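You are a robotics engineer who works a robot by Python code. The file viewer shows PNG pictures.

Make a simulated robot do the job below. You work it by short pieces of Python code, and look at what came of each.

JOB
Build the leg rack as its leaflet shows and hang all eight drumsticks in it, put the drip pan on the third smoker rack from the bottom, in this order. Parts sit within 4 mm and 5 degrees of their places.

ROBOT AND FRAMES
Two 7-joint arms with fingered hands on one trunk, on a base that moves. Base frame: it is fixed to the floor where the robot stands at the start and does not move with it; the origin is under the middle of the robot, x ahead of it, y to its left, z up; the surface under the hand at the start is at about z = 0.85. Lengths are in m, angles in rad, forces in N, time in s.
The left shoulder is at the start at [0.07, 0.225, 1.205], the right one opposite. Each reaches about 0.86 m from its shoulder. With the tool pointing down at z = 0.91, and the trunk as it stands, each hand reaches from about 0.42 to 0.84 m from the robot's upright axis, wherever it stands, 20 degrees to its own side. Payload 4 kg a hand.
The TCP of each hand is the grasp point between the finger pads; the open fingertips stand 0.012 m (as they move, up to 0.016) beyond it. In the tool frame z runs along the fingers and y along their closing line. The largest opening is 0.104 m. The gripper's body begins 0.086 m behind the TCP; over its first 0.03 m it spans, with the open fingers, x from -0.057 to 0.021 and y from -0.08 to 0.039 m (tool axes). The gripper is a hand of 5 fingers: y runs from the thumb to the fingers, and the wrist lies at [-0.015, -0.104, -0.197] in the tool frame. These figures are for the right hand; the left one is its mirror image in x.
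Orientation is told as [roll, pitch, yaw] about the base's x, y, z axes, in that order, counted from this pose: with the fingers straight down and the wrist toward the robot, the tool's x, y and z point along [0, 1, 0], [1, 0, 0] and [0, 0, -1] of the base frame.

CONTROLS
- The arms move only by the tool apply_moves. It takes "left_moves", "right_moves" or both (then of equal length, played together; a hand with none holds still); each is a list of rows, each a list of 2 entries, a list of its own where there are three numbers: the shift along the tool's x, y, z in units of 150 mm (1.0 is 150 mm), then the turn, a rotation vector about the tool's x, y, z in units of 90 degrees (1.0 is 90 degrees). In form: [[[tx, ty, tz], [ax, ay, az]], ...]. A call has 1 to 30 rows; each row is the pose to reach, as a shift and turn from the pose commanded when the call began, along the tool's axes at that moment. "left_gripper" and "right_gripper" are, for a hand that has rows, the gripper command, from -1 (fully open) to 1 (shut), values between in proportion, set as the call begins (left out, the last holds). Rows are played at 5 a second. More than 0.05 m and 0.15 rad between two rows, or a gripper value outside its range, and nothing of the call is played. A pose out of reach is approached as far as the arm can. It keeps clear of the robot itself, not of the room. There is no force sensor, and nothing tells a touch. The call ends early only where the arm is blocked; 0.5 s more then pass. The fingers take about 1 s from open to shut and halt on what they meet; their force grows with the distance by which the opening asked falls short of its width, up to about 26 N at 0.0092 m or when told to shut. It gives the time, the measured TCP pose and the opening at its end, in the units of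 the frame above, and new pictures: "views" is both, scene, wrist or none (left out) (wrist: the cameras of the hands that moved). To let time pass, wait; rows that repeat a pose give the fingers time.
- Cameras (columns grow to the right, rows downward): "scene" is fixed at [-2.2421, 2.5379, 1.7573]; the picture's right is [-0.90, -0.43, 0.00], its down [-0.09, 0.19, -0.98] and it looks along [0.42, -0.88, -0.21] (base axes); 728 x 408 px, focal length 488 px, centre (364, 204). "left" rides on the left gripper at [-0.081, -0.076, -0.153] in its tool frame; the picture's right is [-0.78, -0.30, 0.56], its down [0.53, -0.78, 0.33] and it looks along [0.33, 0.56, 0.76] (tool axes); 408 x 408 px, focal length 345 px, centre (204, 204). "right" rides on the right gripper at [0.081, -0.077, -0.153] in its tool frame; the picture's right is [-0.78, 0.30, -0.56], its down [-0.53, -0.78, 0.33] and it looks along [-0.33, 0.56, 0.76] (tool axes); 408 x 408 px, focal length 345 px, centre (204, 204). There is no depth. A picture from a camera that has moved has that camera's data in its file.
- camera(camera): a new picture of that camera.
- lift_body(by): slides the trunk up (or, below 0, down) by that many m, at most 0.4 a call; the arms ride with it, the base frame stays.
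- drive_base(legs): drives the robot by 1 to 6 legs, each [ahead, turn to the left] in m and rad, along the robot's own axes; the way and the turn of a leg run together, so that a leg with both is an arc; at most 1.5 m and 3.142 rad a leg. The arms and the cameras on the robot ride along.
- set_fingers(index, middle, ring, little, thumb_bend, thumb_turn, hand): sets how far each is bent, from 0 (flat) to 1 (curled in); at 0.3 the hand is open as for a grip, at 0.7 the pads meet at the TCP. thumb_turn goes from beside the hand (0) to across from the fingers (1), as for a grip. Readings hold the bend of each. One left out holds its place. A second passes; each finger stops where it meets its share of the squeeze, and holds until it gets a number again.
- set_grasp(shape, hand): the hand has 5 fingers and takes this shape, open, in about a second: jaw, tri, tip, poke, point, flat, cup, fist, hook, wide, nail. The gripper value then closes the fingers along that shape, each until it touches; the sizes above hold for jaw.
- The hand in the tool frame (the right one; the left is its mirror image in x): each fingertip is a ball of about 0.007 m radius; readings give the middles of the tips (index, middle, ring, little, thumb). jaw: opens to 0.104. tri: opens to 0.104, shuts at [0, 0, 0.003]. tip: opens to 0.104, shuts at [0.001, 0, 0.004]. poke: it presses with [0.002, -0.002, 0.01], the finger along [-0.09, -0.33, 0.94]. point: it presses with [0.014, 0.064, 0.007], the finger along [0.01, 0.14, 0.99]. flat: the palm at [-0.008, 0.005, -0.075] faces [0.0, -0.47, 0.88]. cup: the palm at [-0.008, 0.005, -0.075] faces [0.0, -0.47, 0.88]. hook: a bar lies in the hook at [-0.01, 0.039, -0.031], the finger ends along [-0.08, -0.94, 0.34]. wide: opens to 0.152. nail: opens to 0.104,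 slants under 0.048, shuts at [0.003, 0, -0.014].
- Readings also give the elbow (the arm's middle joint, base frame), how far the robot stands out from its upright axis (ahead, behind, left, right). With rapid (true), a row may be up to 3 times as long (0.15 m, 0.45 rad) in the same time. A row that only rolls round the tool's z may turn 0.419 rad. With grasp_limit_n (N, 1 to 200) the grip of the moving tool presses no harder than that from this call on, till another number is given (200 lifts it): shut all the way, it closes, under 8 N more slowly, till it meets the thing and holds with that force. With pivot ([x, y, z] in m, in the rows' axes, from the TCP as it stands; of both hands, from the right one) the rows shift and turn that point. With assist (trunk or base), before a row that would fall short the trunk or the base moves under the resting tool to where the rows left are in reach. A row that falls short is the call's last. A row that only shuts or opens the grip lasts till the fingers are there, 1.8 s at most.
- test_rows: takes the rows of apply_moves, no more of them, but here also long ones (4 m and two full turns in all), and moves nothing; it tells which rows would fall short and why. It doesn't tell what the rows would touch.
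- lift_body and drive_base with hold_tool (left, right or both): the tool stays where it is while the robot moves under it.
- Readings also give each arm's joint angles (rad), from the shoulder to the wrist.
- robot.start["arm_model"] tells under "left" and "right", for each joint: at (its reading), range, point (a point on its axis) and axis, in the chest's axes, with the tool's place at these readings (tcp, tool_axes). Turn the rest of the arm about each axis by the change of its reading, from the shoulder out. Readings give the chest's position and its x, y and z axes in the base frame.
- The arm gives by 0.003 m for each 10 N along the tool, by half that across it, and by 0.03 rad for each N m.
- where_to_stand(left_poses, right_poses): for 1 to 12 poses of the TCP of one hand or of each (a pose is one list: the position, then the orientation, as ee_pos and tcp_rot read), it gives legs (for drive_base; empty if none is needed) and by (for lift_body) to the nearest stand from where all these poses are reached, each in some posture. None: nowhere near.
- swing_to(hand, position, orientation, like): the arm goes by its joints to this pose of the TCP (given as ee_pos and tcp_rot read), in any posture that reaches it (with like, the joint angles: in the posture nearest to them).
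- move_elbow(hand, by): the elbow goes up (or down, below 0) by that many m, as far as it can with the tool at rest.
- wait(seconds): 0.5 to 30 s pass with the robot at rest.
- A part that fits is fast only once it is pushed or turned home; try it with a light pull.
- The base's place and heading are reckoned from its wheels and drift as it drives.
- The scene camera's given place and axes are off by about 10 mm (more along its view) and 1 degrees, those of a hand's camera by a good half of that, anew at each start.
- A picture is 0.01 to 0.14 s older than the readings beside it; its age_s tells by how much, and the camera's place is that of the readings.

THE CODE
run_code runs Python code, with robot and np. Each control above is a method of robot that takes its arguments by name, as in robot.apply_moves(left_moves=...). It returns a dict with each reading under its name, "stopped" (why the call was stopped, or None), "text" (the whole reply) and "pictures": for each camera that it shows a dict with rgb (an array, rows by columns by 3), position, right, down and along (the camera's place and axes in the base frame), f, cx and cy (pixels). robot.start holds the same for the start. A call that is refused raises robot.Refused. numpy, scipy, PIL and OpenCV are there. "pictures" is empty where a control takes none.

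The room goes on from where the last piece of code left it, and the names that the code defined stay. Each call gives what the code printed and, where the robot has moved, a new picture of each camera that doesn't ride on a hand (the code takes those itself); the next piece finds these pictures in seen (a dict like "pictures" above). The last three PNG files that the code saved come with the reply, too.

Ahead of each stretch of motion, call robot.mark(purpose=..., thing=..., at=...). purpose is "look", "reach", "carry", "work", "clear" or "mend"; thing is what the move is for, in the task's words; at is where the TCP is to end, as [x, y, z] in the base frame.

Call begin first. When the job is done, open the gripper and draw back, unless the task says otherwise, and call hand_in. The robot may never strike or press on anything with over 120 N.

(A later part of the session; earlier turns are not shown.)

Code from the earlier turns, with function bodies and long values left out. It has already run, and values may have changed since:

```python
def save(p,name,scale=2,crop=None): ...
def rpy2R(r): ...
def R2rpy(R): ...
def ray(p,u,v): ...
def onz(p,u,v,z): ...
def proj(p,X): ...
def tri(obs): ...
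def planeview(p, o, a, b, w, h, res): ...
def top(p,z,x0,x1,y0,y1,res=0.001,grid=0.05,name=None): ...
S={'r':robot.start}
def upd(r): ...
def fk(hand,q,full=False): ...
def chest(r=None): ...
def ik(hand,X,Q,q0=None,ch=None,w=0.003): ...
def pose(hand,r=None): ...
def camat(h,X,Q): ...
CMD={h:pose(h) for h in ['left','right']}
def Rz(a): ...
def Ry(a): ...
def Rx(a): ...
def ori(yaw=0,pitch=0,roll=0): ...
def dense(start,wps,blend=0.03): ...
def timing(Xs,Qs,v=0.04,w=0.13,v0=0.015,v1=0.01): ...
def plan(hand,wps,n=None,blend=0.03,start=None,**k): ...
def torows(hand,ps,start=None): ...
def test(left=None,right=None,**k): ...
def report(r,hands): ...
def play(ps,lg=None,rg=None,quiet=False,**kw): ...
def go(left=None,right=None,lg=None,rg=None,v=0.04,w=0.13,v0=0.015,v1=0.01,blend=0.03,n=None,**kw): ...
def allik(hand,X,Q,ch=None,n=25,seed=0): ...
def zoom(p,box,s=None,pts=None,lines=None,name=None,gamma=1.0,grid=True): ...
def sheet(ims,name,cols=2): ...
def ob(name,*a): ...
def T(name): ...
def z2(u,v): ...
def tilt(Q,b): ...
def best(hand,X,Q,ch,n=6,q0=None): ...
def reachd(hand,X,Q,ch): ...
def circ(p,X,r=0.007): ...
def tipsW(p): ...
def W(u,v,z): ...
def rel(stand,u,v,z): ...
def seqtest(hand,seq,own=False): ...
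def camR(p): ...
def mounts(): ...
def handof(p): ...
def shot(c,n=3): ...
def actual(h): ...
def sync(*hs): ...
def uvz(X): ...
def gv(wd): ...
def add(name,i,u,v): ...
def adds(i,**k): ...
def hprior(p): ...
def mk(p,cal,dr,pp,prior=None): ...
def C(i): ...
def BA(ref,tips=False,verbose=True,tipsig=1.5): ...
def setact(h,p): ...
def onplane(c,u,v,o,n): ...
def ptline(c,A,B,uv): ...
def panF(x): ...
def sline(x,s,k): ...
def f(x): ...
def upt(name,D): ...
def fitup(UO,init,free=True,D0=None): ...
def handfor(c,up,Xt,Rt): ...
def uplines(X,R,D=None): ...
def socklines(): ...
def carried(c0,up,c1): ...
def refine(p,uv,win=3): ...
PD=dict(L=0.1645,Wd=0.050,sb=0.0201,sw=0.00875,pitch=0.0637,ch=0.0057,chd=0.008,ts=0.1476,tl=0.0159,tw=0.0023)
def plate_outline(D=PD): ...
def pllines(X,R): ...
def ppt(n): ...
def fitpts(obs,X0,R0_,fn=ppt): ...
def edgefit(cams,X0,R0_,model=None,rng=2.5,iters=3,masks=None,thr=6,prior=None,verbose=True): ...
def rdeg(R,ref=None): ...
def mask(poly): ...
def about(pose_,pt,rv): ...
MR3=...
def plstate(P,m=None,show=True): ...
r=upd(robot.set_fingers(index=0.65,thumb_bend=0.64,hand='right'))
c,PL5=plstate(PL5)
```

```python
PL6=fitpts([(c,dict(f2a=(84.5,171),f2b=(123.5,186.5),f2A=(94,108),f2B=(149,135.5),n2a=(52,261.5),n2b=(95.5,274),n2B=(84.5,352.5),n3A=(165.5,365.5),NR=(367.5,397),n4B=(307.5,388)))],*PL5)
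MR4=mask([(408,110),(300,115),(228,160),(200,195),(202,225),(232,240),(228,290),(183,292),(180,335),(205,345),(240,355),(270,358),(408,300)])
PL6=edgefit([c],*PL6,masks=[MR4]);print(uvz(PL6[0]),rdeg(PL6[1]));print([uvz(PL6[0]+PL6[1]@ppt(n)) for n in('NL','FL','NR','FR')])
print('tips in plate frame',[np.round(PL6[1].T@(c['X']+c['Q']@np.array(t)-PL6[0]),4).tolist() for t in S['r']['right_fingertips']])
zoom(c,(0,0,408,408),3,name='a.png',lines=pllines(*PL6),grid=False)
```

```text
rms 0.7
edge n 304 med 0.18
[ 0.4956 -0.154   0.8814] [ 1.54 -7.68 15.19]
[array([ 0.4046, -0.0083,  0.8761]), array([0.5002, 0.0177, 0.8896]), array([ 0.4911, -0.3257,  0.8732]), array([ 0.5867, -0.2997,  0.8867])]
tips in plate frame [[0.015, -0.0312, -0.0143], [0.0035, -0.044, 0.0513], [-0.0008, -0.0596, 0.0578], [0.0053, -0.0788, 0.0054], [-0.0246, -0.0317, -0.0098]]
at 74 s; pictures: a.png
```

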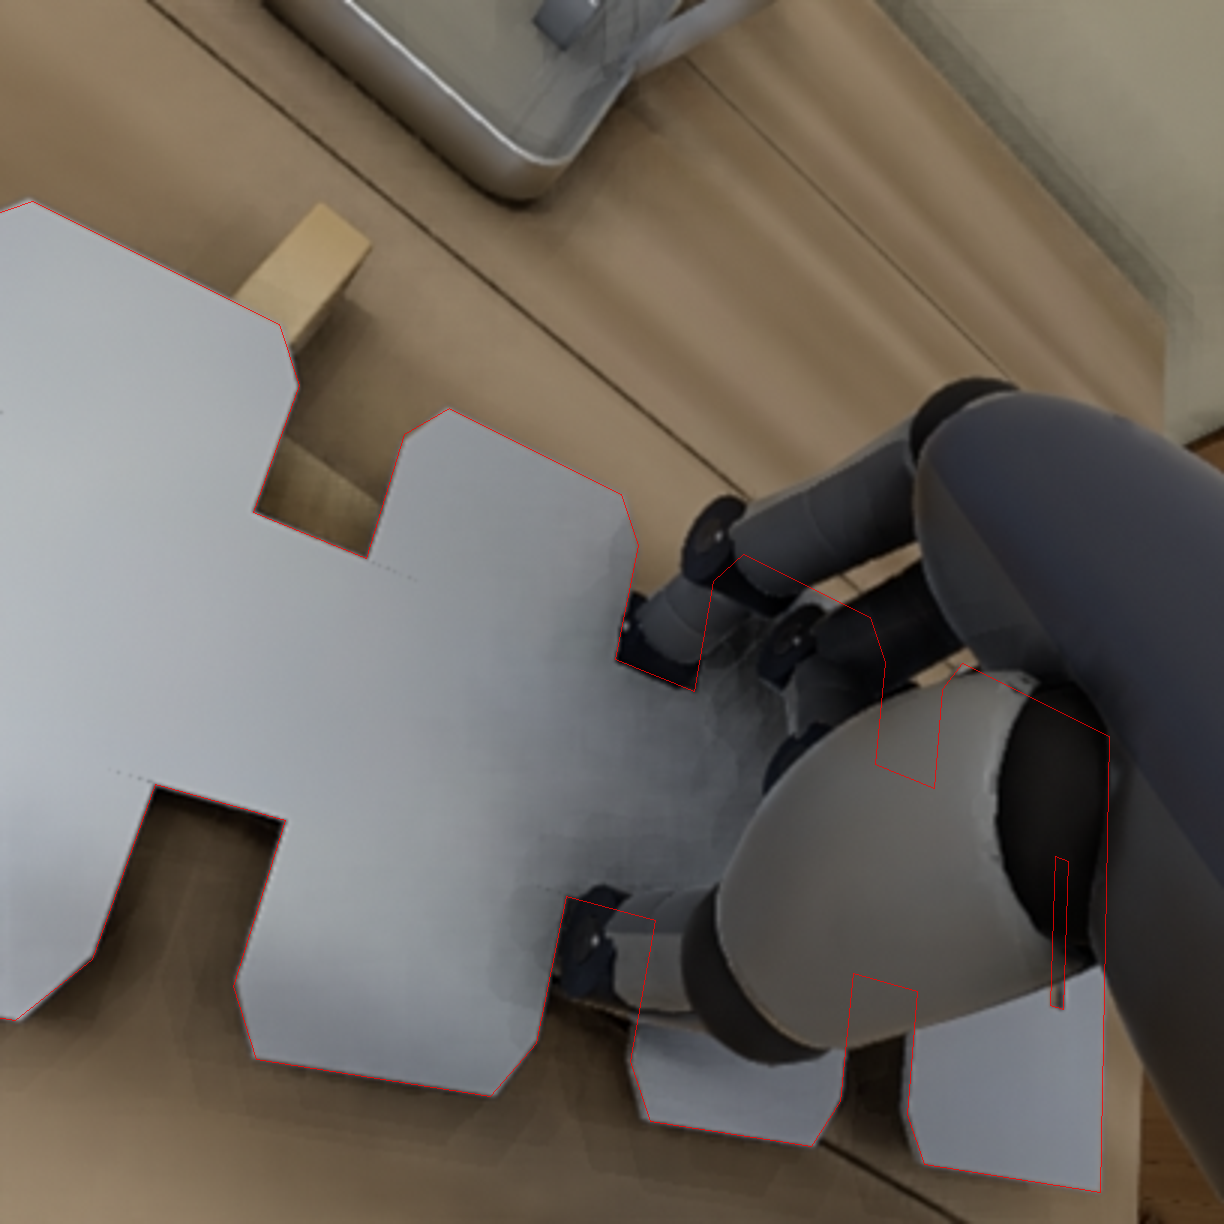

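```python
robot.mark(purpose='carry',thing='top plate',at=W(0.74,0.02,0.955).tolist())
X,Q=CMD['right'];c0=c
r=play({'right':[(X+[0,0,z],Q) for z in (0.005,0.011,0.017,0.02)]});print(r['right_fingertips'])
p=shot('right');c=C(p);save(p,'b.png',2)
PL7=carried(c0,PL6,c);PL7=edgefit([c],*PL7,masks=[MR4],rng=8,iters=8);PL7=edgefit([c],*PL7,masks=[MR4]);print(uvz(PL7[0]),rdeg(PL7[1]));print([uvz(PL7[0]+PL7[1]@ppt(n)) for n in('NL','FL','NR','FR')])
print('tips in plate frame',[np.round(PL7[1].T@(c['X']+c['Q']@np.array(t)-PL7[0]),4).tolist() for t in S['r']['right_fingertips']])
zoom(c,(0,0,408,408),3,name='a.png',lines=pllines(*PL7),grid=False)
```

```text
right t=74.8 [ 0.5209 -0.1358  0.8928] err mm [-3.1 -0.3  1.8] deg [-0.1  0.  -0.4] w 0.017 q [ 1.56  1.04 -2.13  2.43 -2.71  1.21 -1.46] elb [ 0.4  -0.45  1.21]
[[0.0089, 0.0094, 0.0027], [-0.0089, -0.0027, -0.0593], [-0.0254, -0.0042, -0.0649], [-0.0403, 0.0142, -0.0142], [-0.0011, -0.02, 0.0045]]
edge n 180 med 1.03
edge n 120 med 0.19
[ 0.495  -0.1514  0.9069] [  5.22 -13.45  18.44]
[array([ 0.3957, -0.0111,  0.9032]), array([0.4878, 0.0191, 0.9275]), array([ 0.5021, -0.322 ,  0.8863]), array([ 0.5943, -0.2917,  0.9106])]
tips in plate frame [[0.0054, -0.0343, -0.0173], [0.0044, -0.0445, 0.0476], [0.0, -0.0596, 0.0553], [0.0009, -0.0818, 0.0039], [-0.0251, -0.0355, -0.0114]]
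at 75 s; pictures: scene, b.png, a.png
```

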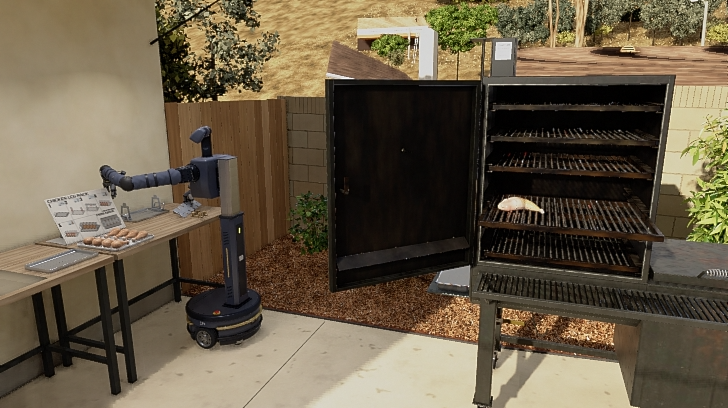

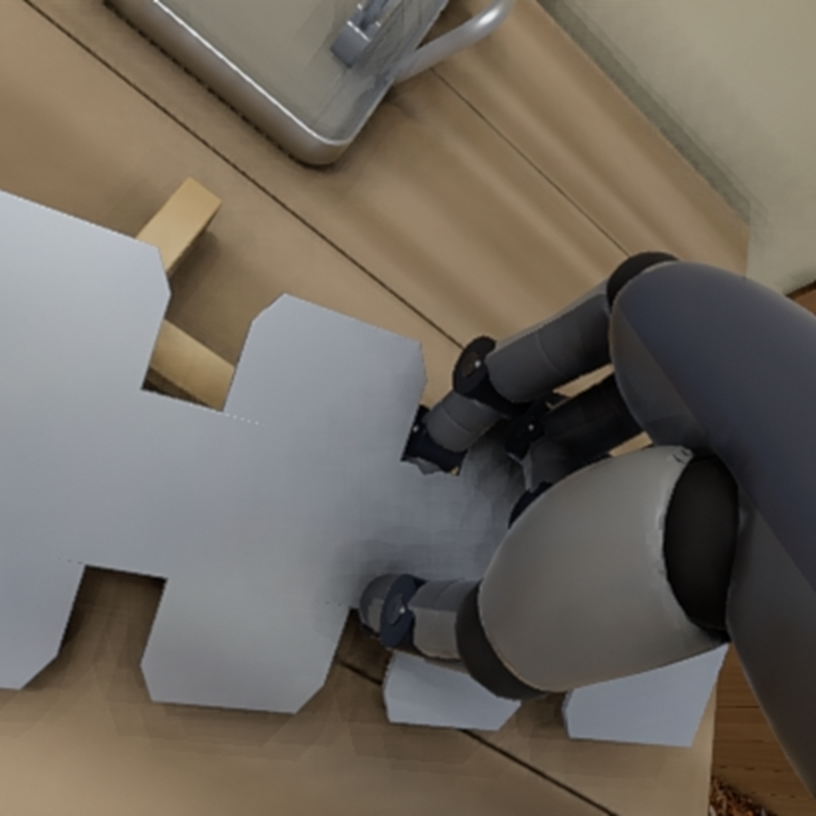

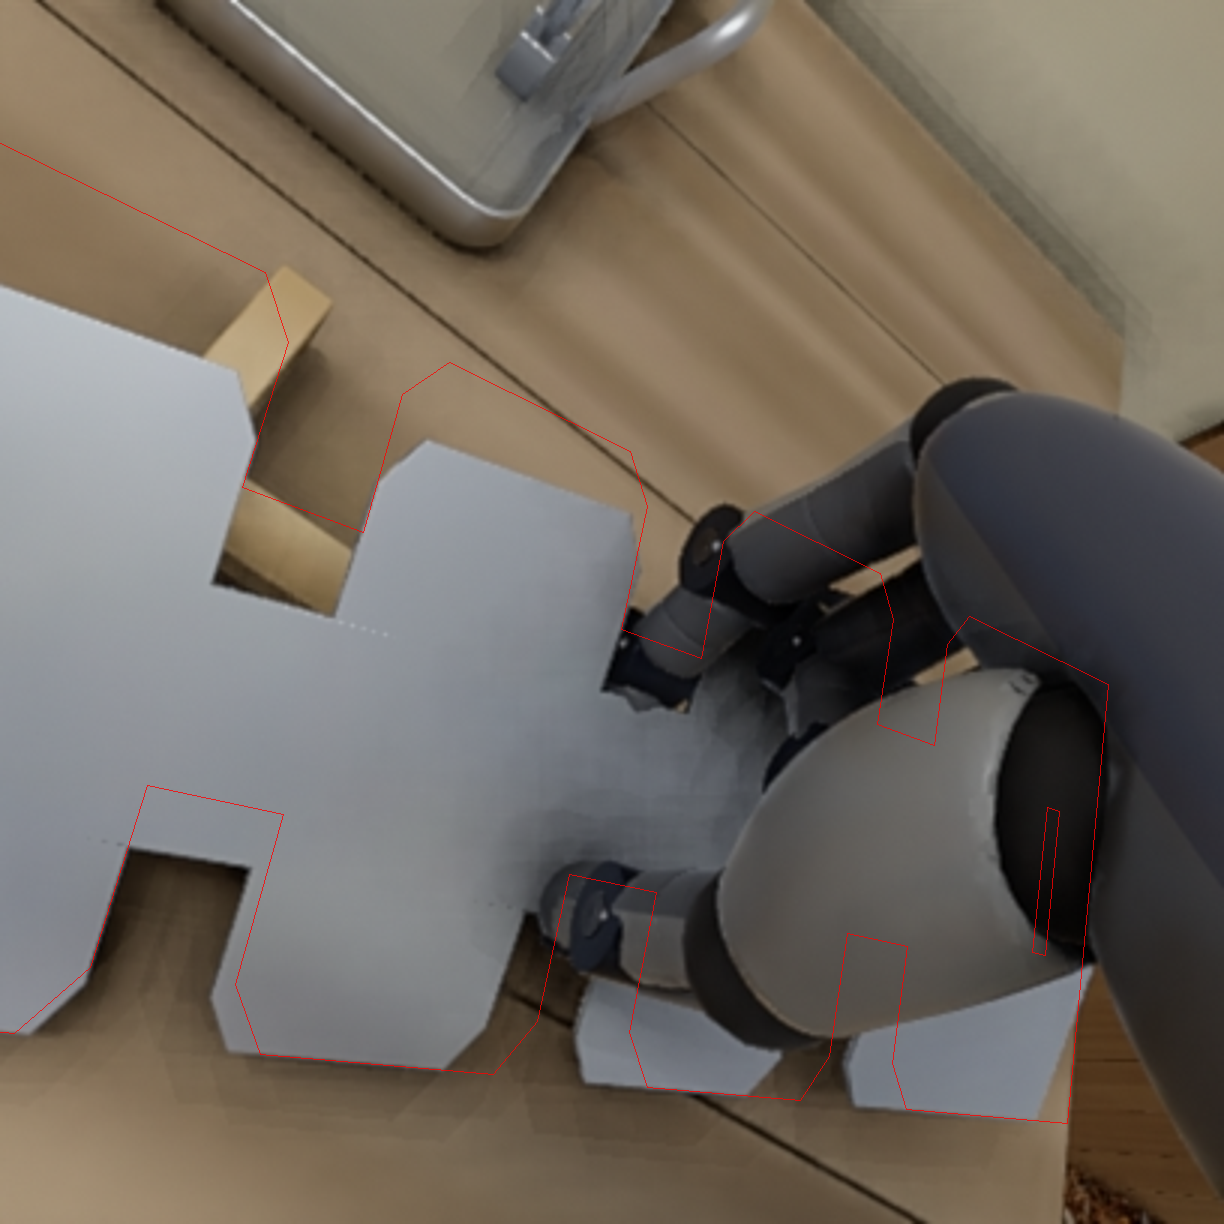

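```python
PL7=fitpts([(c,dict(f2a=(70.5,194.5),f2b=(111.5,206),f2A=(79.5,123.5),f2B=(142.5,146.5),f3a=(200.5,230.5),n2a=(42.5,282),n2b=(84,288.7),n2B=(76,350.5),n3A=(148,356.7),n3a=(174.5,303.7),NR=(346,373),n4B=(284,368.5)))],*PL6)
MR4=mask([(408,110),(300,115),(228,160),(200,195),(202,235),(232,240),(228,285),(178,285),(176,320),(205,335),(240,345),(270,352),(408,300)])
PL7=edgefit([c],*PL7,masks=[MR4]);print(uvz(PL7[0]),rdeg(PL7[1]));print([uvz(PL7[0]+PL7[1]@ppt(n)) for n in('NL','FL','NR','FR')])
print('tips in plate frame',[np.round(PL7[1].T@(c['X']+c['Q']@np.array(t)-PL7[0]),4).tolist() for t in S['r']['right_fingertips']])
print('tips',[uvz(c['X']+c['Q']@np.array(t)) for t in S['r']['right_fingertips']])
for nm,pt in [('Lsup near',W(0.483,-0.086,0.872)),('Lsup near',W(0.483,-0.098,0.872)),('Rsup near',W(0.483,-0.214,0.872)),('Rsup near',W(0.483,-0.226,0.872)),('Rsup far',W(0.573,-0.226,0.872))]:print(nm,PL7[1].T@(pt-PL7[0]))
zoom(c,(0,0,408,408),3,name='a.png',lines=pllines(*PL7),grid=False)
print(uvz(onz(c,77,160,0.872)),uvz(onz(c,116,184,0.872)),uvz(onz(c,75,183,0.872)),uvz(onz(c,111,203,0.872)))
```

```text
rms 0.65
edge n 293 med 0.19
[ 0.4907 -0.1558  0.8901] [  1.46 -32.77  19.29]
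[array([ 0.3987, -0.0156,  0.852 ]), array([0.4775, 0.015 , 0.9055]), array([ 0.5038, -0.3265,  0.8748]), array([ 0.5826, -0.2959,  0.9283])]
tips in plate frame [[0.0113, -0.0306, -0.0102], [0.03, -0.0483, 0.0502], [0.0273, -0.0641, 0.0573], [0.0107, -0.0801, 0.0063], [-0.0159, -0.0317, 0.0049]]
tips [array([ 0.5147, -0.18  ,  0.8898]), array([ 0.5033, -0.1981,  0.9518]), array([ 0.5024, -0.2147,  0.9574]), array([ 0.5214, -0.2289,  0.9067]), array([ 0.4857, -0.1911,  0.888 ])]
Lsup near [ 0.0056  0.0696 -0.0194]
Lsup near [ 0.0019  0.0583 -0.018 ]
Rsup near [-0.0335 -0.0513 -0.0045]
Rsup near [-0.0372 -0.0627 -0.0031]
Rsup far [ 0.0337 -0.0914 -0.0505]
[ 0.5249 -0.1034  0.872 ] [ 0.5263 -0.1271  0.872 ] [ 0.5129 -0.1095  0.872 ] [ 0.5148 -0.1303  0.872 ]
at 75 s; pictures: a.png
```

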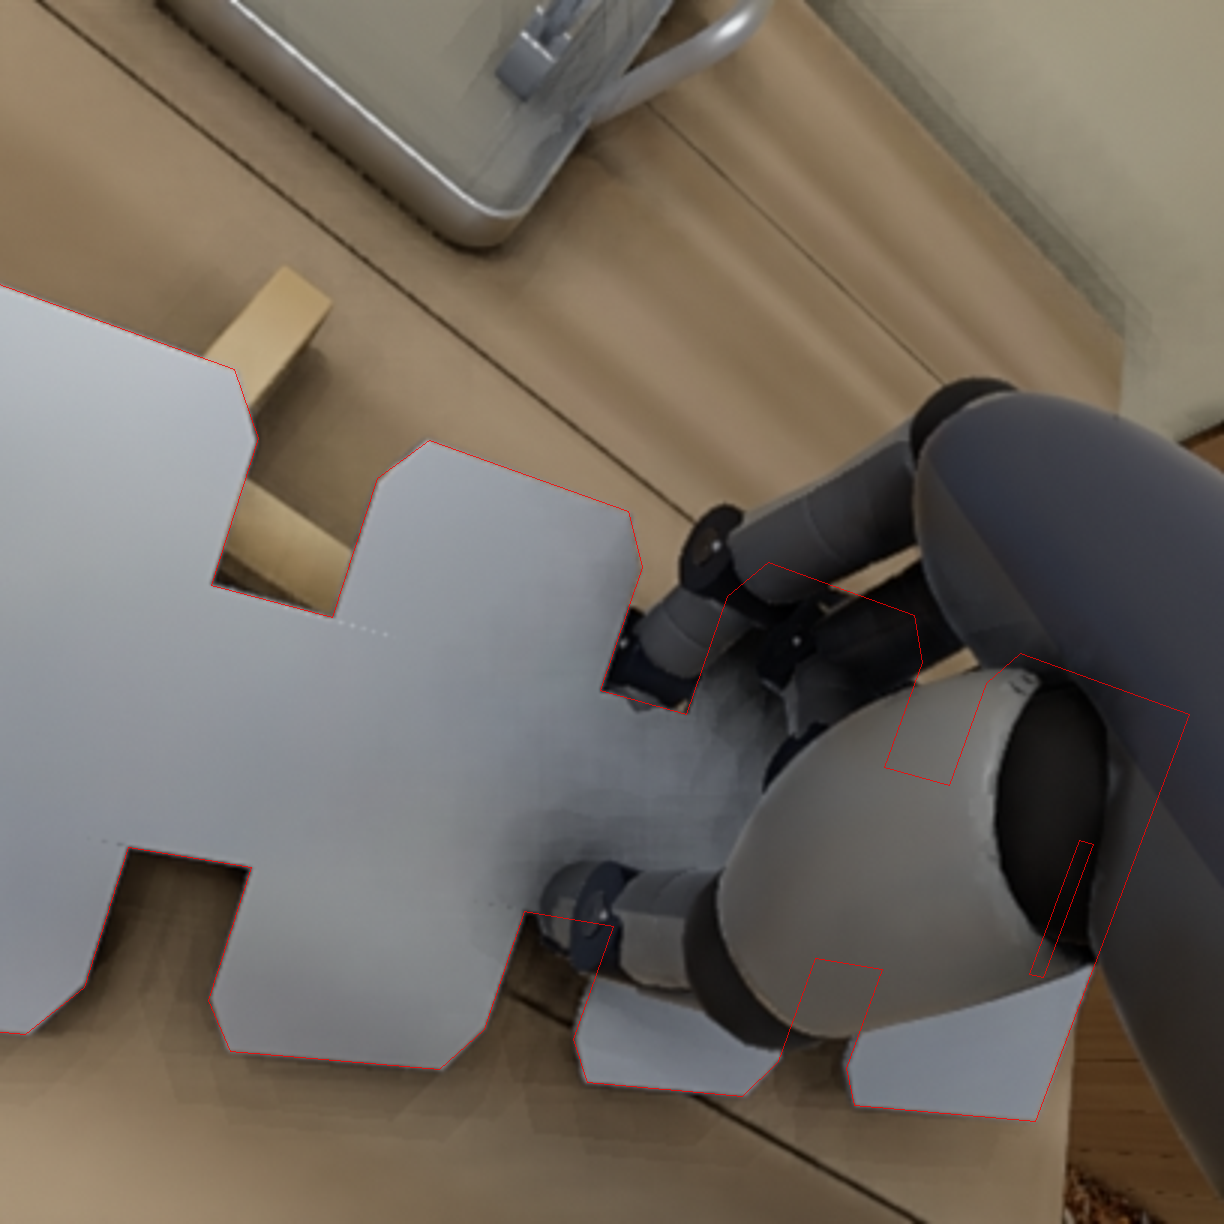

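```python
robot.mark(purpose='mend',thing='top plate',at=W(0.508,-0.187,0.872).tolist())
r=upd(robot.set_fingers(thumb_bend=0.47,hand='right'));print(r['right_fingertips'])
c0=c;c,PL8=plstate(PL7,MR4)
```

```text
[[0.0085, 0.0105, 0.003], [-0.0089, -0.0027, -0.0593], [-0.0254, -0.0042, -0.0649], [-0.0412, 0.0161, -0.0113], [-0.0027, -0.0377, 0.0016]]
edge n 69 med 0.73
50 plate [ 0.4891 -0.1525  0.8986] [  2.96 -21.35  22.42] hand [ 0.5077 -0.1892  0.8906]
tips in plate frame [[0.0106, -0.0364, -0.0168], [0.0158, -0.0497, 0.0477], [0.011, -0.0648, 0.0551], [0.0043, -0.0853, -0.0003], [-0.0347, -0.0304, 0.0023]]
at 77 s; pictures: scene, a.png
```

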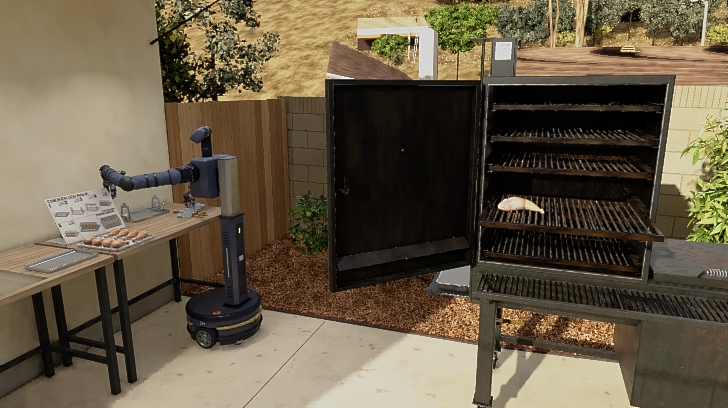

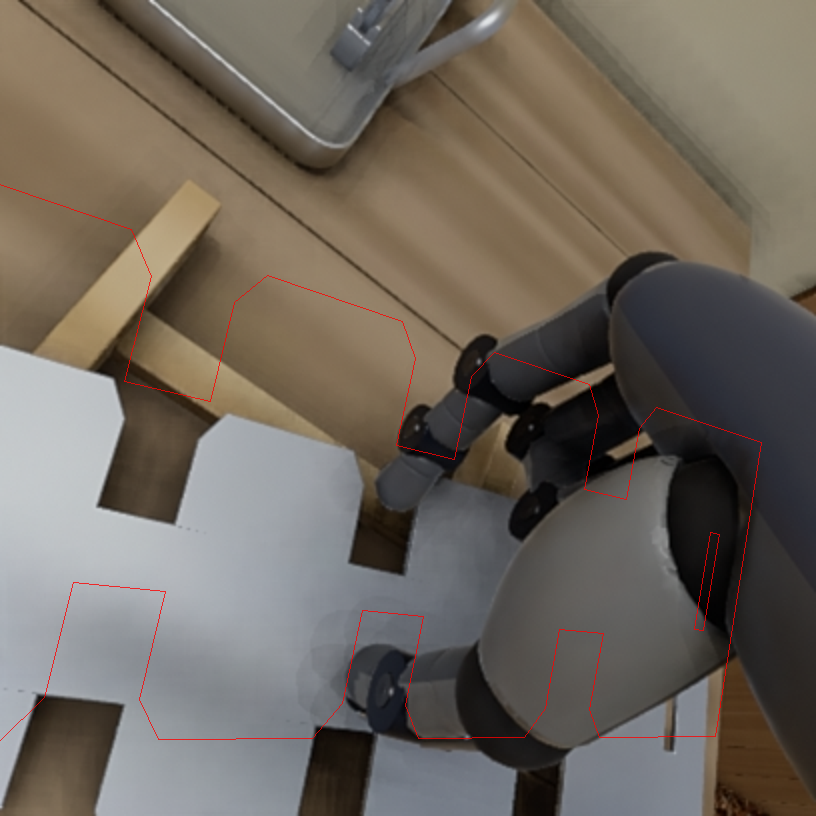

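```python
PL8=fitpts([(c,dict(f2a=(48.3,253.3),f2b=(87.5,262),f2A=(57.5,189.5),f2B=(113.5,207),f3A=(176.5,225),f3a=(174.5,281),f3b=(202.8,288),n2a=(18.5,346.3),n2b=(62,352.3),n3a=(158,363)))],*PL7)
MR5=mask([(408,110),(300,115),(228,160),(200,195),(183,250),(215,260),(240,250),(228,322),(178,320),(170,350),(195,372),(240,380),(270,390),(408,310)])
PL8=edgefit([c],*PL8,masks=[MR5]);print(uvz(PL8[0]),rdeg(PL8[1]));print([uvz(PL8[0]+PL8[1]@ppt(n)) for n in('NL','FL','NR','FR')])
print('tips in plate frame',[np.round(PL8[1].T@(c['X']+c['Q']@np.array(t)-PL8[0]),4).tolist() for t in S['r']['right_fingertips']])
for nm,pt in [('Lsup near',W(0.483,-0.086,0.872)),('Lsup near',W(0.483,-0.098,0.872)),('Rsup near',W(0.483,-0.214,0.872)),('Rsup near',W(0.483,-0.226,0.872)),('Rsup far',W(0.573,-0.226,0.872))]:print(nm,PL8[1].T@(pt-PL8[0]))
zoom(c,(0,0,408,408),3,name='a.png',lines=pllines(*PL8),grid=False)
s2=shot('scene');zoom(s2,(150,185,230,230),14,name='b.png')
def boxl(u0,u1,v0,v1): return np.array([[u0,v0],[u1,v0],[u1,v1],[u0,v1],[u0,v0]])
import matplotlib;matplotlib.use('Agg');import matplotlib.pyplot as plt
def drawtop(P,name='c.png'):
    fig,ax=plt.subplots(figsize=(9,7))
    for L in pllines(*P):
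        q=np.array([uvz(x) for x in L]);ax.plot(-q[:,1],q[:,0],'k')
    for b in [(0.483,0.573,-0.098,-0.086),(0.483,0.573,-0.226,-0.214),(0.522,0.534,-0.214,-0.098),(0.2885,0.385,-0.0745,-0.0505),(0.2885,0.385,-0.1245,-0.1005),(0.633,0.843,-0.114,0.216)]:
        q=boxl(*b);ax.plot(-q[:,1],q[:,0],'orange')
    ax.axvline(0.374,c='r');ax.set_aspect('equal');ax.grid();ax.set_ylim(0.25,0.7);ax.set_xlim(-0.1,0.4);fig.savefig(name);plt.close(fig)
drawtop(PL8)
```

```text
rms 0.55
edge n 257 med 0.24
[ 0.4696 -0.1634  0.8716] [ -1.93 -10.77  17.55]
[array([ 0.374 , -0.0218,  0.8526]), array([0.4676, 0.0085, 0.8704]), array([ 0.4716, -0.3353,  0.8728]), array([ 0.5652, -0.305 ,  0.8906])]
tips in plate frame [[0.043, -0.0313, 0.0066], [0.0367, -0.0487, 0.07], [0.0319, -0.0646, 0.0755], [0.0376, -0.0816, 0.0188], [-0.0055, -0.0299, 0.0167]]
Lsup near [ 0.0361  0.0698 -0.0018]
Lsup near [ 0.0325  0.0583 -0.0019]
Rsup near [-0.0027 -0.0522 -0.0024]
Rsup near [-0.0063 -0.0637 -0.0024]
Rsup far [ 0.0779 -0.0903 -0.0194]
Traceback (most recent call last):
  File "code75", line 10, in <module>
    import matplotlib;matplotlib.use('Agg');import matplotlib.pyplot as plt
    ^^^^^^^^^^^^^^^^^
ModuleNotFoundError: No module named 'matplotlib'
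at 77 s; pictures: a.png, b.png
```

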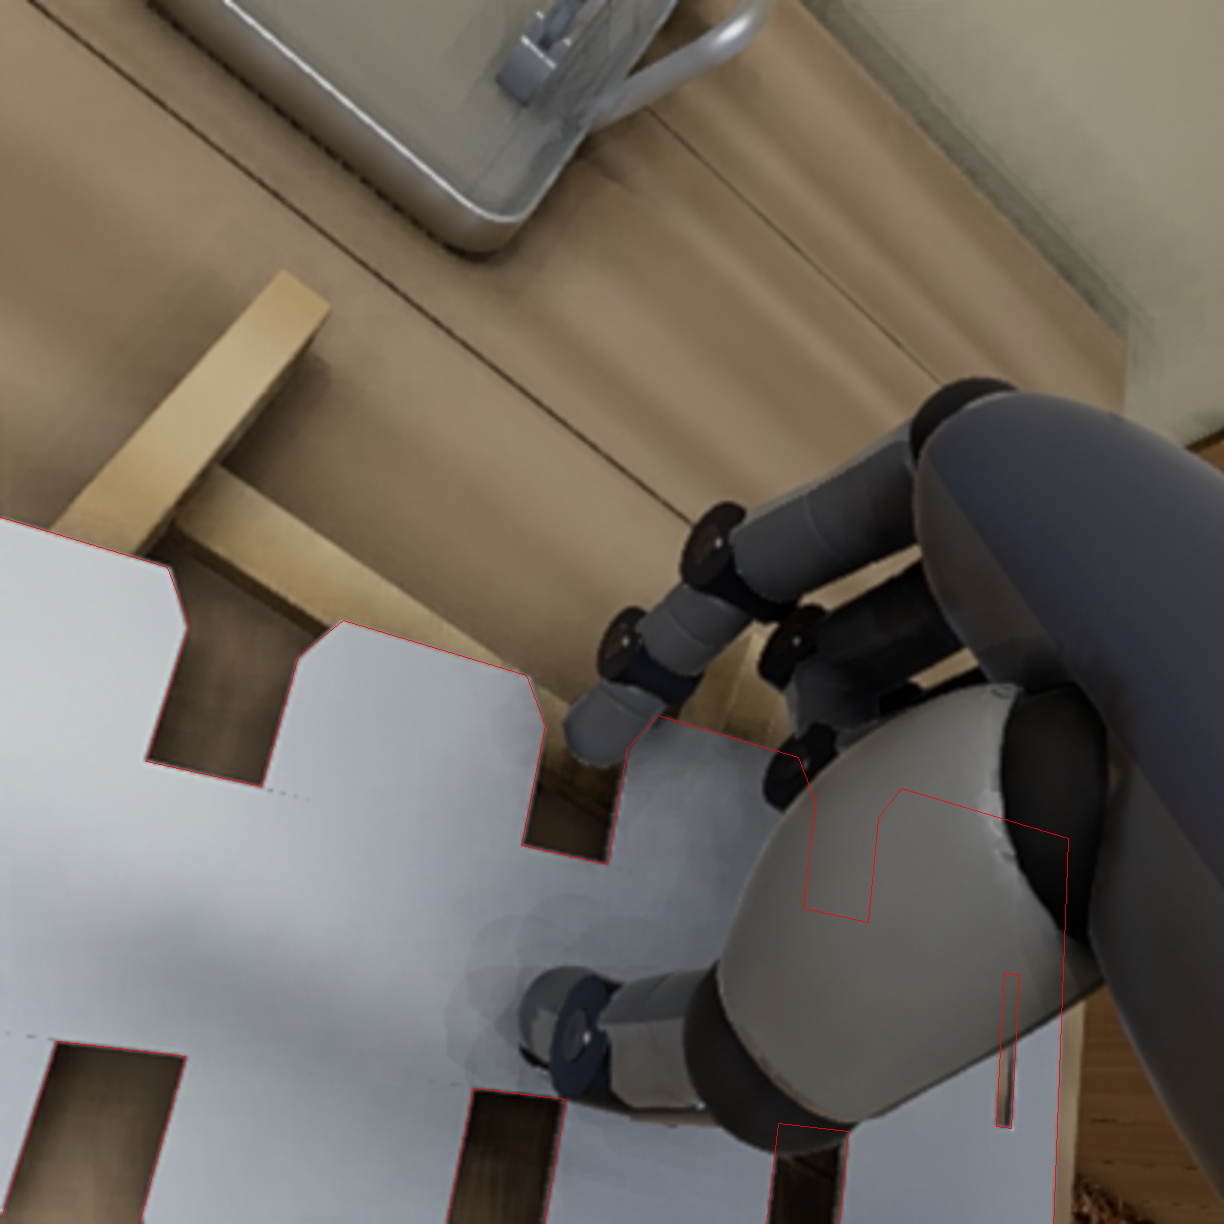

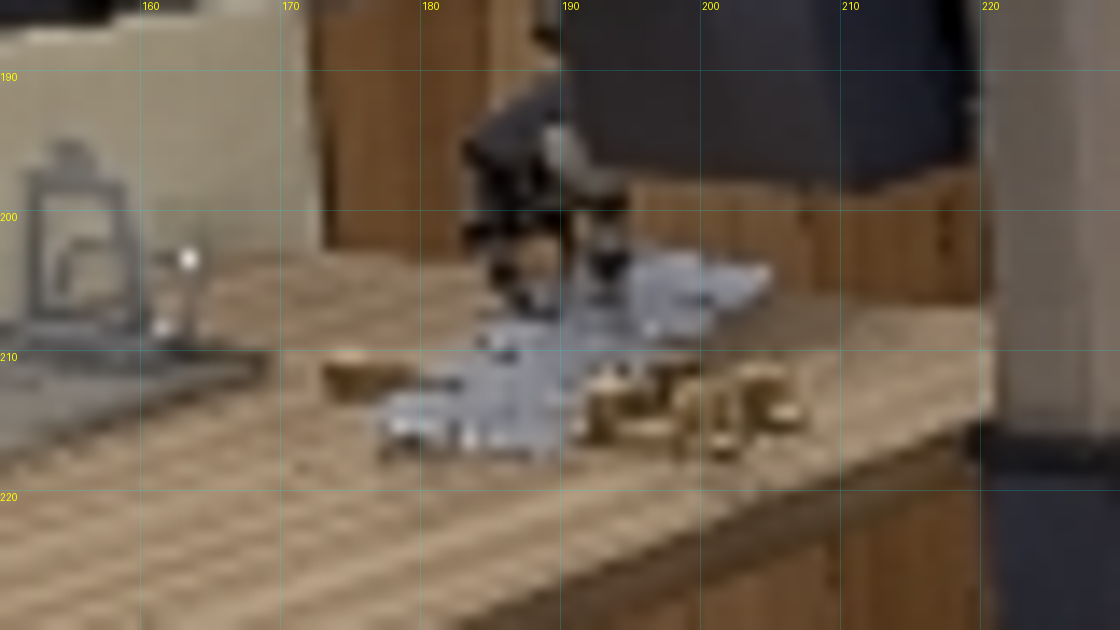

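```python
def slotpose(Pc,yaw,k,z,roll):
    X=Pc+Rz(5.8+yaw)@np.array([0,k*PD['pitch'],0]);X[2]=z
    return X,tilt(ori(5.8+yaw),roll)
def both(Pc,yaw,zl,zr,b=9): return slotpose(Pc,yaw,1.5,zl,-b),slotpose(Pc,yaw,-1.5,zr,b)
sl1=PL8[0]+PL8[1]@np.array([0,1.5*PD['pitch'],0]);sl4=PL8[0]+PL8[1]@np.array([0,-1.5*PD['pitch'],0]);print(uvz(sl1),uvz(sl4))
CMD['right']=(c['X'],c['Q']);pl=shot('left');CMD['left']=(C(pl)['X'],C(pl)['Q'])
seq=[both(PL8[0],17.5,0.905,0.91),both(PL8[0],17.5,0.863,0.866),both(W(0.52,-0.156,0),0,0.864,0.864),both(W(0.54,-0.15,0),0,0.92,0.92),both(W(0.62,-0.06,0),0,1.0,1.0),both(W(0.738,0.051,0),0,1.0,1.0),both(W(0.738,0.051,0),0,0.945,0.945)]
Lv=[(W(0.62,0.2,1.07),ori(-20)),(W(0.50,0.02,1.0),tilt(ori(15),-9))];Rv=[(CMD['right'][0]+[0,0,0.025],CMD['right'][1]),seq[0][1]]
print(test(Lv+[s[0] for s in seq],Rv+[s[1] for s in seq]))
```

```text
[ 0.4412 -0.0724  0.8657] [ 0.4979 -0.2545  0.8775]
every row is in reach
at 77 s; pictures: scene
```

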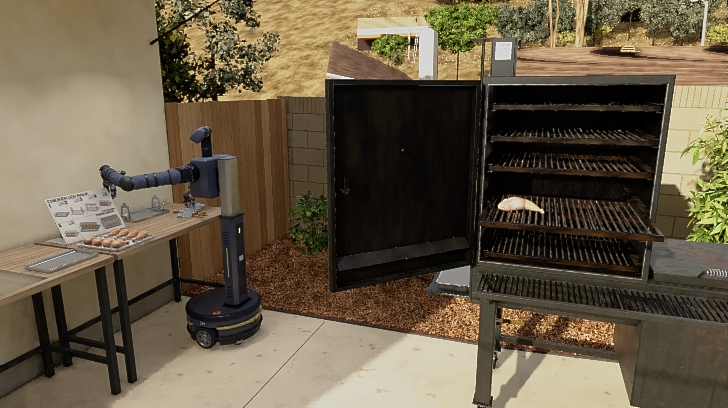

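```python
robot.mark(purpose='mend',thing='top plate',at=sl1.tolist())
hl,hr=both(PL8[0],17.5,0.895,0.902)
r=go([Lv[0]],[(CMD['right'][0]+[0,0,0.022],CMD['right'][1]),(hr[0]+[0,0,0.008],hr[1])],blend=0.01)
r=upd(robot.set_grasp(shape='tip',hand='left'))
r=go([Lv[1],(hl[0]+[0,0,0.03],hl[1]),hl],[hr],lg=gv(0.064),rg=gv(0.064),blend=0.03)
print(r['left_shape'],r['right_shape'],r['left_fingertips'],r['right_fingertips'])
pl=shot('left');pr=shot('right');cl,cr=C(pl),C(pr)
def mirror(m): return np.roll(m[:,::-1],-6,1)
MT=mask([(408,110),(300,115),(225,150),(195,195),(195,225),(225,235),(250,270),(222,310),(180,320),(155,345),(160,380),(200,390),(270,392),(408,325)])
PL9=edgefit([cl,cr],*PL8,masks=[mirror(MT),MT],rng=4);print(uvz(PL9[0]),rdeg(PL9[1]))
for h,c_,m in (('left',cl,mirror(MT)),('right',cr,MT)):
    Pq=edgefit([c_],*PL9,masks=[m]);print(h,uvz(Pq[0]),rdeg(Pq[1]),[np.round(Pq[1].T@(c_['X']+c_['Q']@np.array(r[h+'_fingertips'][k])-Pq[0]),4).tolist() for k in(0,4)])
sheet([zoom(q,(0,0,408,408),2,lines=pllines(*PL9),grid=False) for q in(cl,cr)],'a.png')
```

```text
left t=78.4 [0.5973 0.2632 1.0702] err mm [0.7 1.6 0.2] deg [-0.1 -0.1  0.6] w 0.0412 q [ 1.47  1.02 -1.28  2.05  1.26 -1.23  0.61] elb [0.3  0.54 1.2 ]
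right t=78.4 [ 0.5185 -0.2021  0.9092] err mm [-3.   0.8 -0.8] deg [-0.4  0.1  0.1] w 0.0343 q [ 1.72  1.5  -2.2   2.34 -2.3   0.65 -2.25] elb [ 0.27 -0.52  1.21]
left t=82.5 [ 0.4477 -0.028   0.8949] err mm [ 1.8 -0.6 -0.1] deg [-0.  -0.2  0.2] w 0.0625 q [ 1.25 -0.03 -1.83  2.08  0.63 -1.93  2.42] elb [0.46 0.25 1.11]
right t=82.5 [ 0.5208 -0.2009  0.9033] err mm [-0.7  2.   1.3] deg [-0.4  0.1  0. ] w 0.0635 q [ 1.7   1.49 -2.21  2.33 -2.35  0.63 -2.22] elb [ 0.28 -0.52  1.21]
tip tip [[0.0, 0.0384, 0.0041], [0.009, -0.0029, -0.0469], [0.025, -0.0065, -0.0548], [0.0361, -0.0083, -0.0626], [0.0003, -0.0403, 0.003]] [[-0.0008, 0.0396, 0.0038], [-0.0088, -0.0036, -0.0475], [-0.025, -0.0071, -0.0545], [-0.0361, -0.0089, -0.0607], [0.0002, -0.0394, 0.0031]]
edge n 516 med 0.21
[ 0.4695 -0.1639  0.8722] [ -2.04 -11.16  17.63]
edge n 263 med 0.19
left [ 0.4695 -0.164   0.872 ] [ -1.99 -11.    17.54] [[0.0443, 0.0925, 0.0169], [-0.0329, 0.0922, 0.0322]]
edge n 252 med 0.16
right [ 0.4693 -0.1639  0.8727] [ -1.83 -11.07  17.7 ] [[0.0425, -0.0964, 0.0129], [-0.0349, -0.0957, 0.0286]]
at 83 s; pictures: scene, a.png
```

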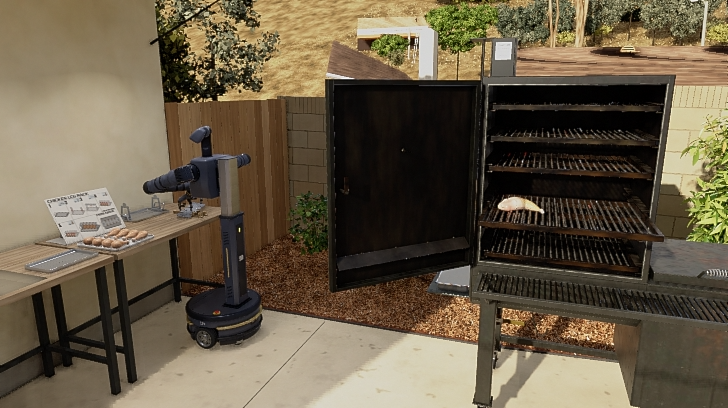

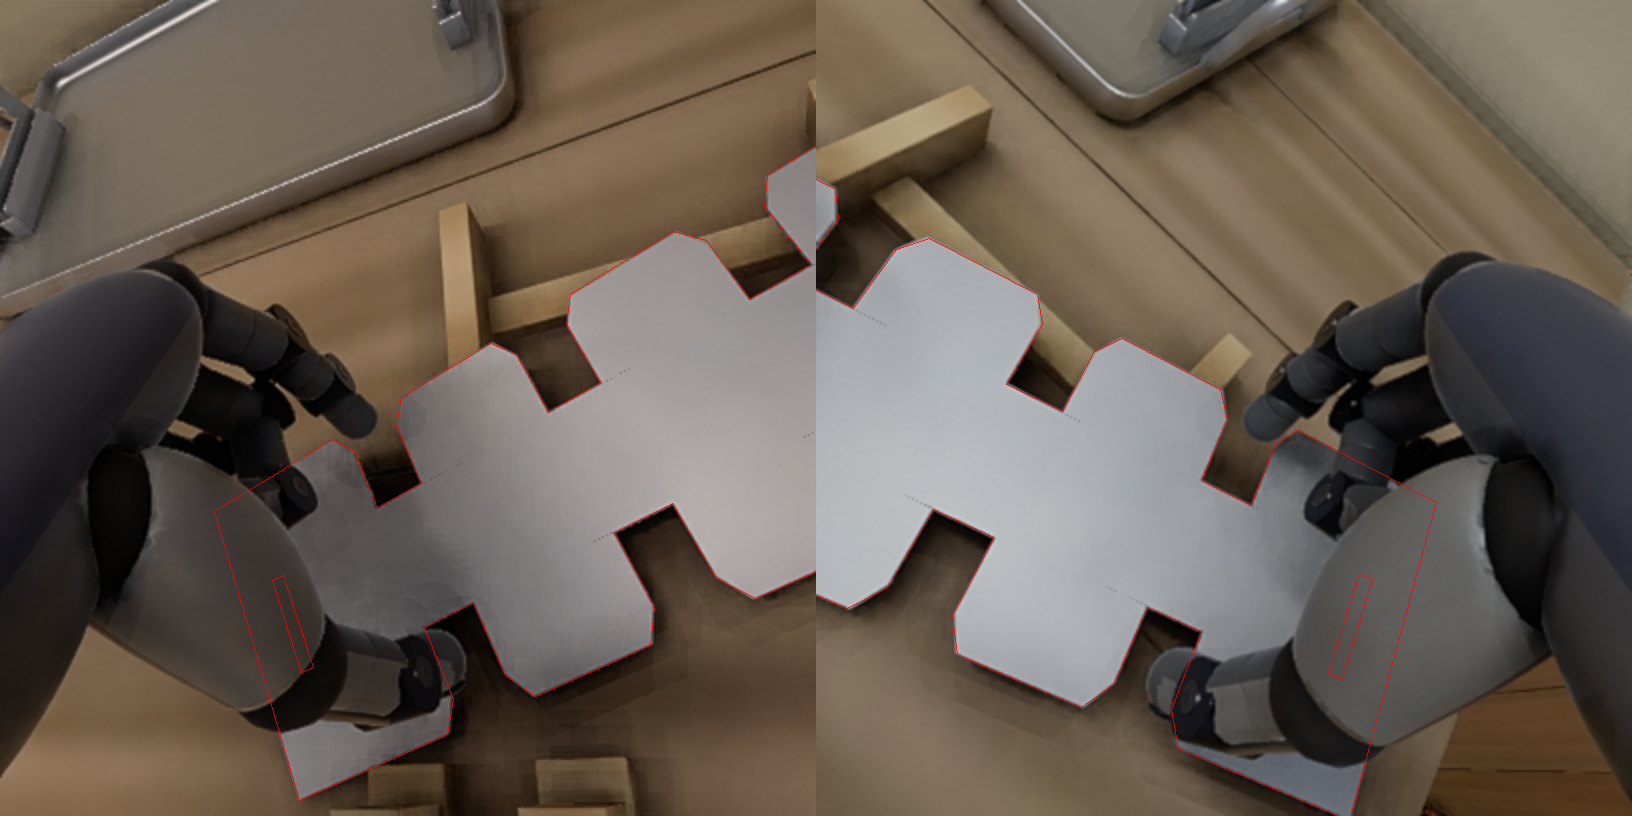

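```python
def cage(Pq,h,Q,z):
    X,R=Pq;s=1 if h=='left' else -1
    a=X+R@np.array([0,s*0.0950,-0.001]);zt=Q[:,2]
    return a+zt*((z-a[2])/zt[2])
CMD['left']=(cl['X'],CMD['left'][1]);CMD['right']=(cr['X'],CMD['right'][1])
QLp,QRp=CMD['left'][1],CMD['right'][1]
tl=cage(PL9,'left',QLp,0.8635);tr=cage(PL9,'right',QRp,0.8665)
r=go([(cage(PL9,'left',QLp,0.885),QLp),(tl,QLp)],[(cage(PL9,'right',QRp,0.895),QRp),(tr,QRp)],v=0.008,v0=0.008,v1=0.005,blend=0)
MTs=[mirror(MT),MT]
def two(P,rng=5,show=True):
    pl=shot('left');pr=shot('right');cl,cr=C(pl),C(pr)
    P=edgefit([cl,cr],*P,masks=MTs,rng=rng,iters=6,verbose=False);P=edgefit([cl,cr],*P,masks=MTs);print(pl['id'],'plate',uvz(P[0]),rdeg(P[1]))
    for h,c_ in (('left',cl),('right',cr)):
        print(h,uvz(c_['X']),[np.round(P[1].T@(c_['X']+c_['Q']@np.array(S['r'][h+'_fingertips'][k])-P[0]),4).tolist() for k in(0,4)])
    if show:sheet([zoom(q,(0,0,408,408),2,lines=pllines(*P),grid=False) for q in(cl,cr)],'a.png')
    return cl,cr,P
cl,cr,PL9=two(PL9)
```

```text
left t=84.0 [ 0.4474 -0.027   0.8632] err mm [ 0.7  1.6 -0.3] deg [-0.  -0.2  0.2] w 0.0625 q [ 1.2  -0.02 -1.88  2.04  0.57 -1.89  2.43] elb [0.45 0.25 1.09]
right t=84.0 [ 0.5217 -0.2009  0.8664] err mm [ 1.3  0.3 -0.1] deg [-0.4  0.1  0.1] w 0.0636 q [ 1.58  1.43 -2.2   2.28 -2.52  0.56 -2.08] elb [ 0.29 -0.51  1.21]
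edge n 522 med 0.27
55 plate [ 0.4696 -0.1637  0.872 ] [ -1.66 -11.04  17.63]
left [ 0.4428 -0.0733  0.8638] [[0.0379, 0.0945, -0.0139], [-0.0393, 0.0944, 0.0013]]
right [ 0.4987 -0.2533  0.8658] [[0.037, -0.0935, -0.0229], [-0.0408, -0.0944, -0.0076]]
at 84 s; pictures: scene, a.png
```

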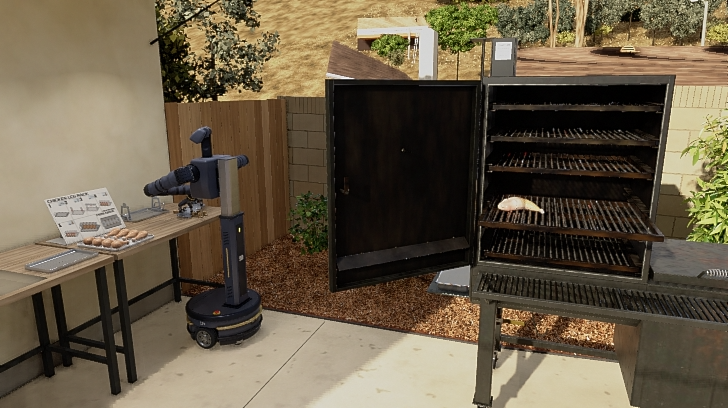

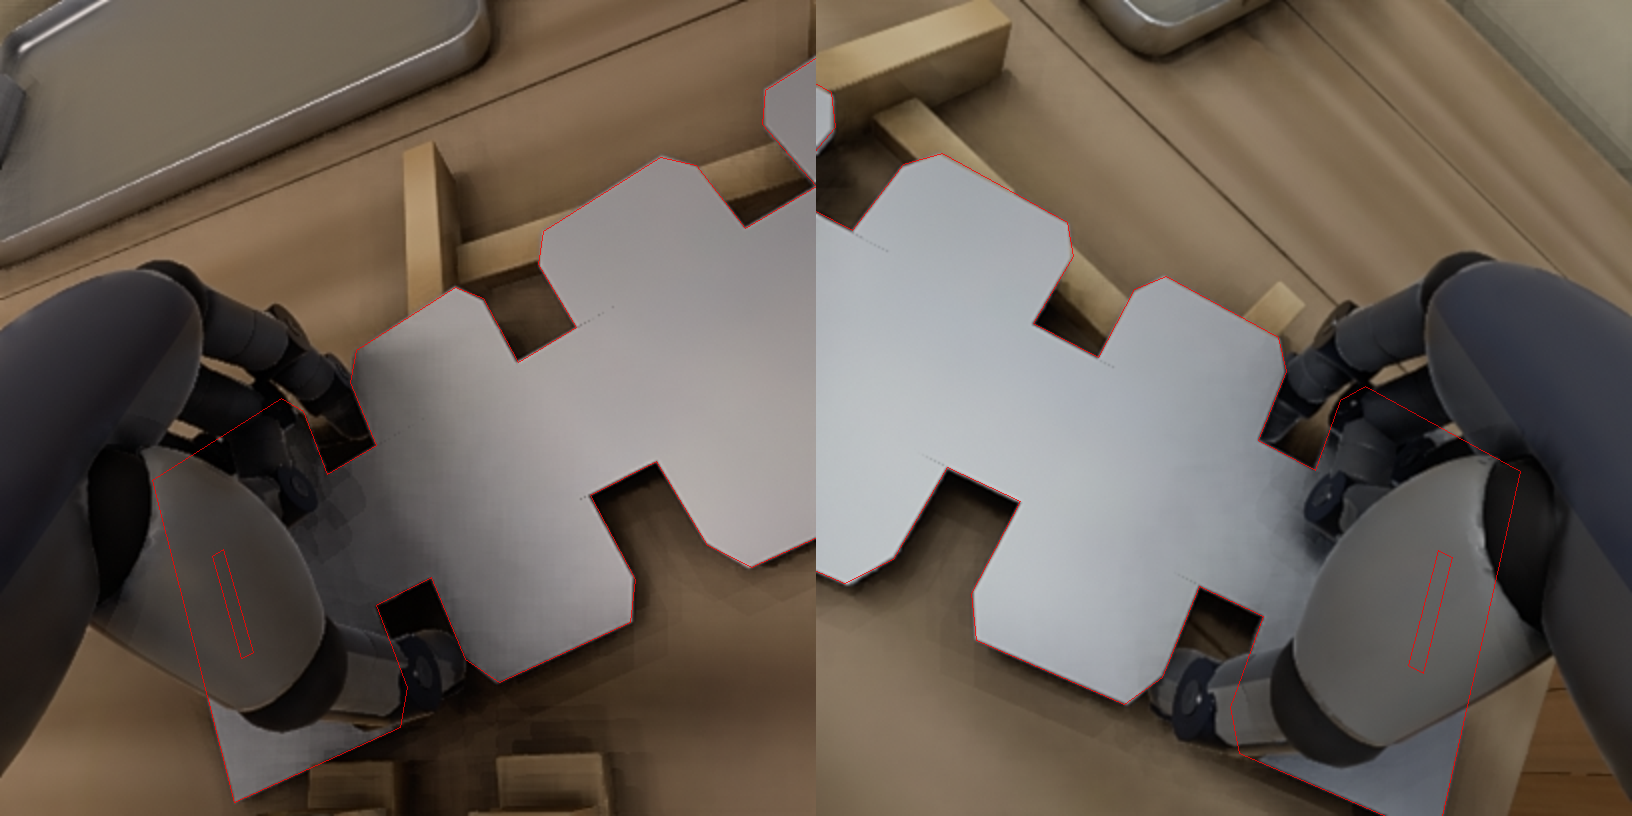

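```python
import inspect
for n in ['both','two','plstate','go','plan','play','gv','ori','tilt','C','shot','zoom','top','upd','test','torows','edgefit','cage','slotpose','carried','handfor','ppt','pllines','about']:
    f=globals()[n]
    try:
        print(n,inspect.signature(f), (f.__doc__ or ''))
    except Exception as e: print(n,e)
print(CMD)
print(PL9)
print({k:v for k,v in S['r'].items() if k not in('pictures','text')})
```

```text
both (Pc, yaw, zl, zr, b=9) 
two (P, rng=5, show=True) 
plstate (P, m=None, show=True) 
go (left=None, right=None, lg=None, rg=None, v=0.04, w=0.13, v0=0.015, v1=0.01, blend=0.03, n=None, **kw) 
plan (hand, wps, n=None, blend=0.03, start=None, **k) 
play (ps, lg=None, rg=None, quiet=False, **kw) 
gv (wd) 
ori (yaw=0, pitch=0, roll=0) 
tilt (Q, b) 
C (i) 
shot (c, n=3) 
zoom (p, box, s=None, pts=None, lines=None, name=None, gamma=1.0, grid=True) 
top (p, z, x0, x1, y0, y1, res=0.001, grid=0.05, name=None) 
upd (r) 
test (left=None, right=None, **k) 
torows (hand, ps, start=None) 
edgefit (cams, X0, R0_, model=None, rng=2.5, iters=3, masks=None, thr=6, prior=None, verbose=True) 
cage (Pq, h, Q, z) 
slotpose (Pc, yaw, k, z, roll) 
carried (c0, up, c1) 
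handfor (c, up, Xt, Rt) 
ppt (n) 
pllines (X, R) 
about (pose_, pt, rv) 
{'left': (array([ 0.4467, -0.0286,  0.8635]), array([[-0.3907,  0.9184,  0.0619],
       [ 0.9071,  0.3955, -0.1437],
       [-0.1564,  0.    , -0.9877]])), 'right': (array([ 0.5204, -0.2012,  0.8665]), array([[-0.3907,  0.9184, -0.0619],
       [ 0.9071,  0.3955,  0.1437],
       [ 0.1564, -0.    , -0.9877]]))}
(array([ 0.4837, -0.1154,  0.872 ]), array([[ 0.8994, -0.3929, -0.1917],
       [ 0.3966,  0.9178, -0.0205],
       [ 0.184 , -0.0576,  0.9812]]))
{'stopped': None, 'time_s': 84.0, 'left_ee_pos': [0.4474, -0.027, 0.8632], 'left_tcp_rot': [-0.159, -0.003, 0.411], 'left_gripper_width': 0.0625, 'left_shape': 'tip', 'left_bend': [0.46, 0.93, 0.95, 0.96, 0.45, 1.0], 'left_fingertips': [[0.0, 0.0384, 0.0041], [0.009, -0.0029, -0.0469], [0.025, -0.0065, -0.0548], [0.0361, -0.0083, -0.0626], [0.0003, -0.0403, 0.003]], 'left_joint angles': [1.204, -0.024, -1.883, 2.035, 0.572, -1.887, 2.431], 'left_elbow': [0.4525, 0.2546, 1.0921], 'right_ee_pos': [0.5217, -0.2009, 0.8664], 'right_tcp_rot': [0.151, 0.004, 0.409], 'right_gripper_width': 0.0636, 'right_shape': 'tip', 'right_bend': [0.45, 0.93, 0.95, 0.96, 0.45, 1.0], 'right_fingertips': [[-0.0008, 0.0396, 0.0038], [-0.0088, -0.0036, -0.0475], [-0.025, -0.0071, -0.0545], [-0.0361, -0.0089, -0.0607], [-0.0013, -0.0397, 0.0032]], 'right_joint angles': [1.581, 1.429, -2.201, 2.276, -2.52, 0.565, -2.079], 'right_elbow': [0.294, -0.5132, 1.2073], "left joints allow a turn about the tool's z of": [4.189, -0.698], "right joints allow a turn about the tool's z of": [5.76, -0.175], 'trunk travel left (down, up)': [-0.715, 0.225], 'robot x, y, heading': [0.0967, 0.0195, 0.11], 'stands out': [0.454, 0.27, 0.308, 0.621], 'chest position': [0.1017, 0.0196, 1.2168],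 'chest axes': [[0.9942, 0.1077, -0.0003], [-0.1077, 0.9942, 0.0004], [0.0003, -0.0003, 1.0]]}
at 84 s; pictures: none, as the robot has not moved
```

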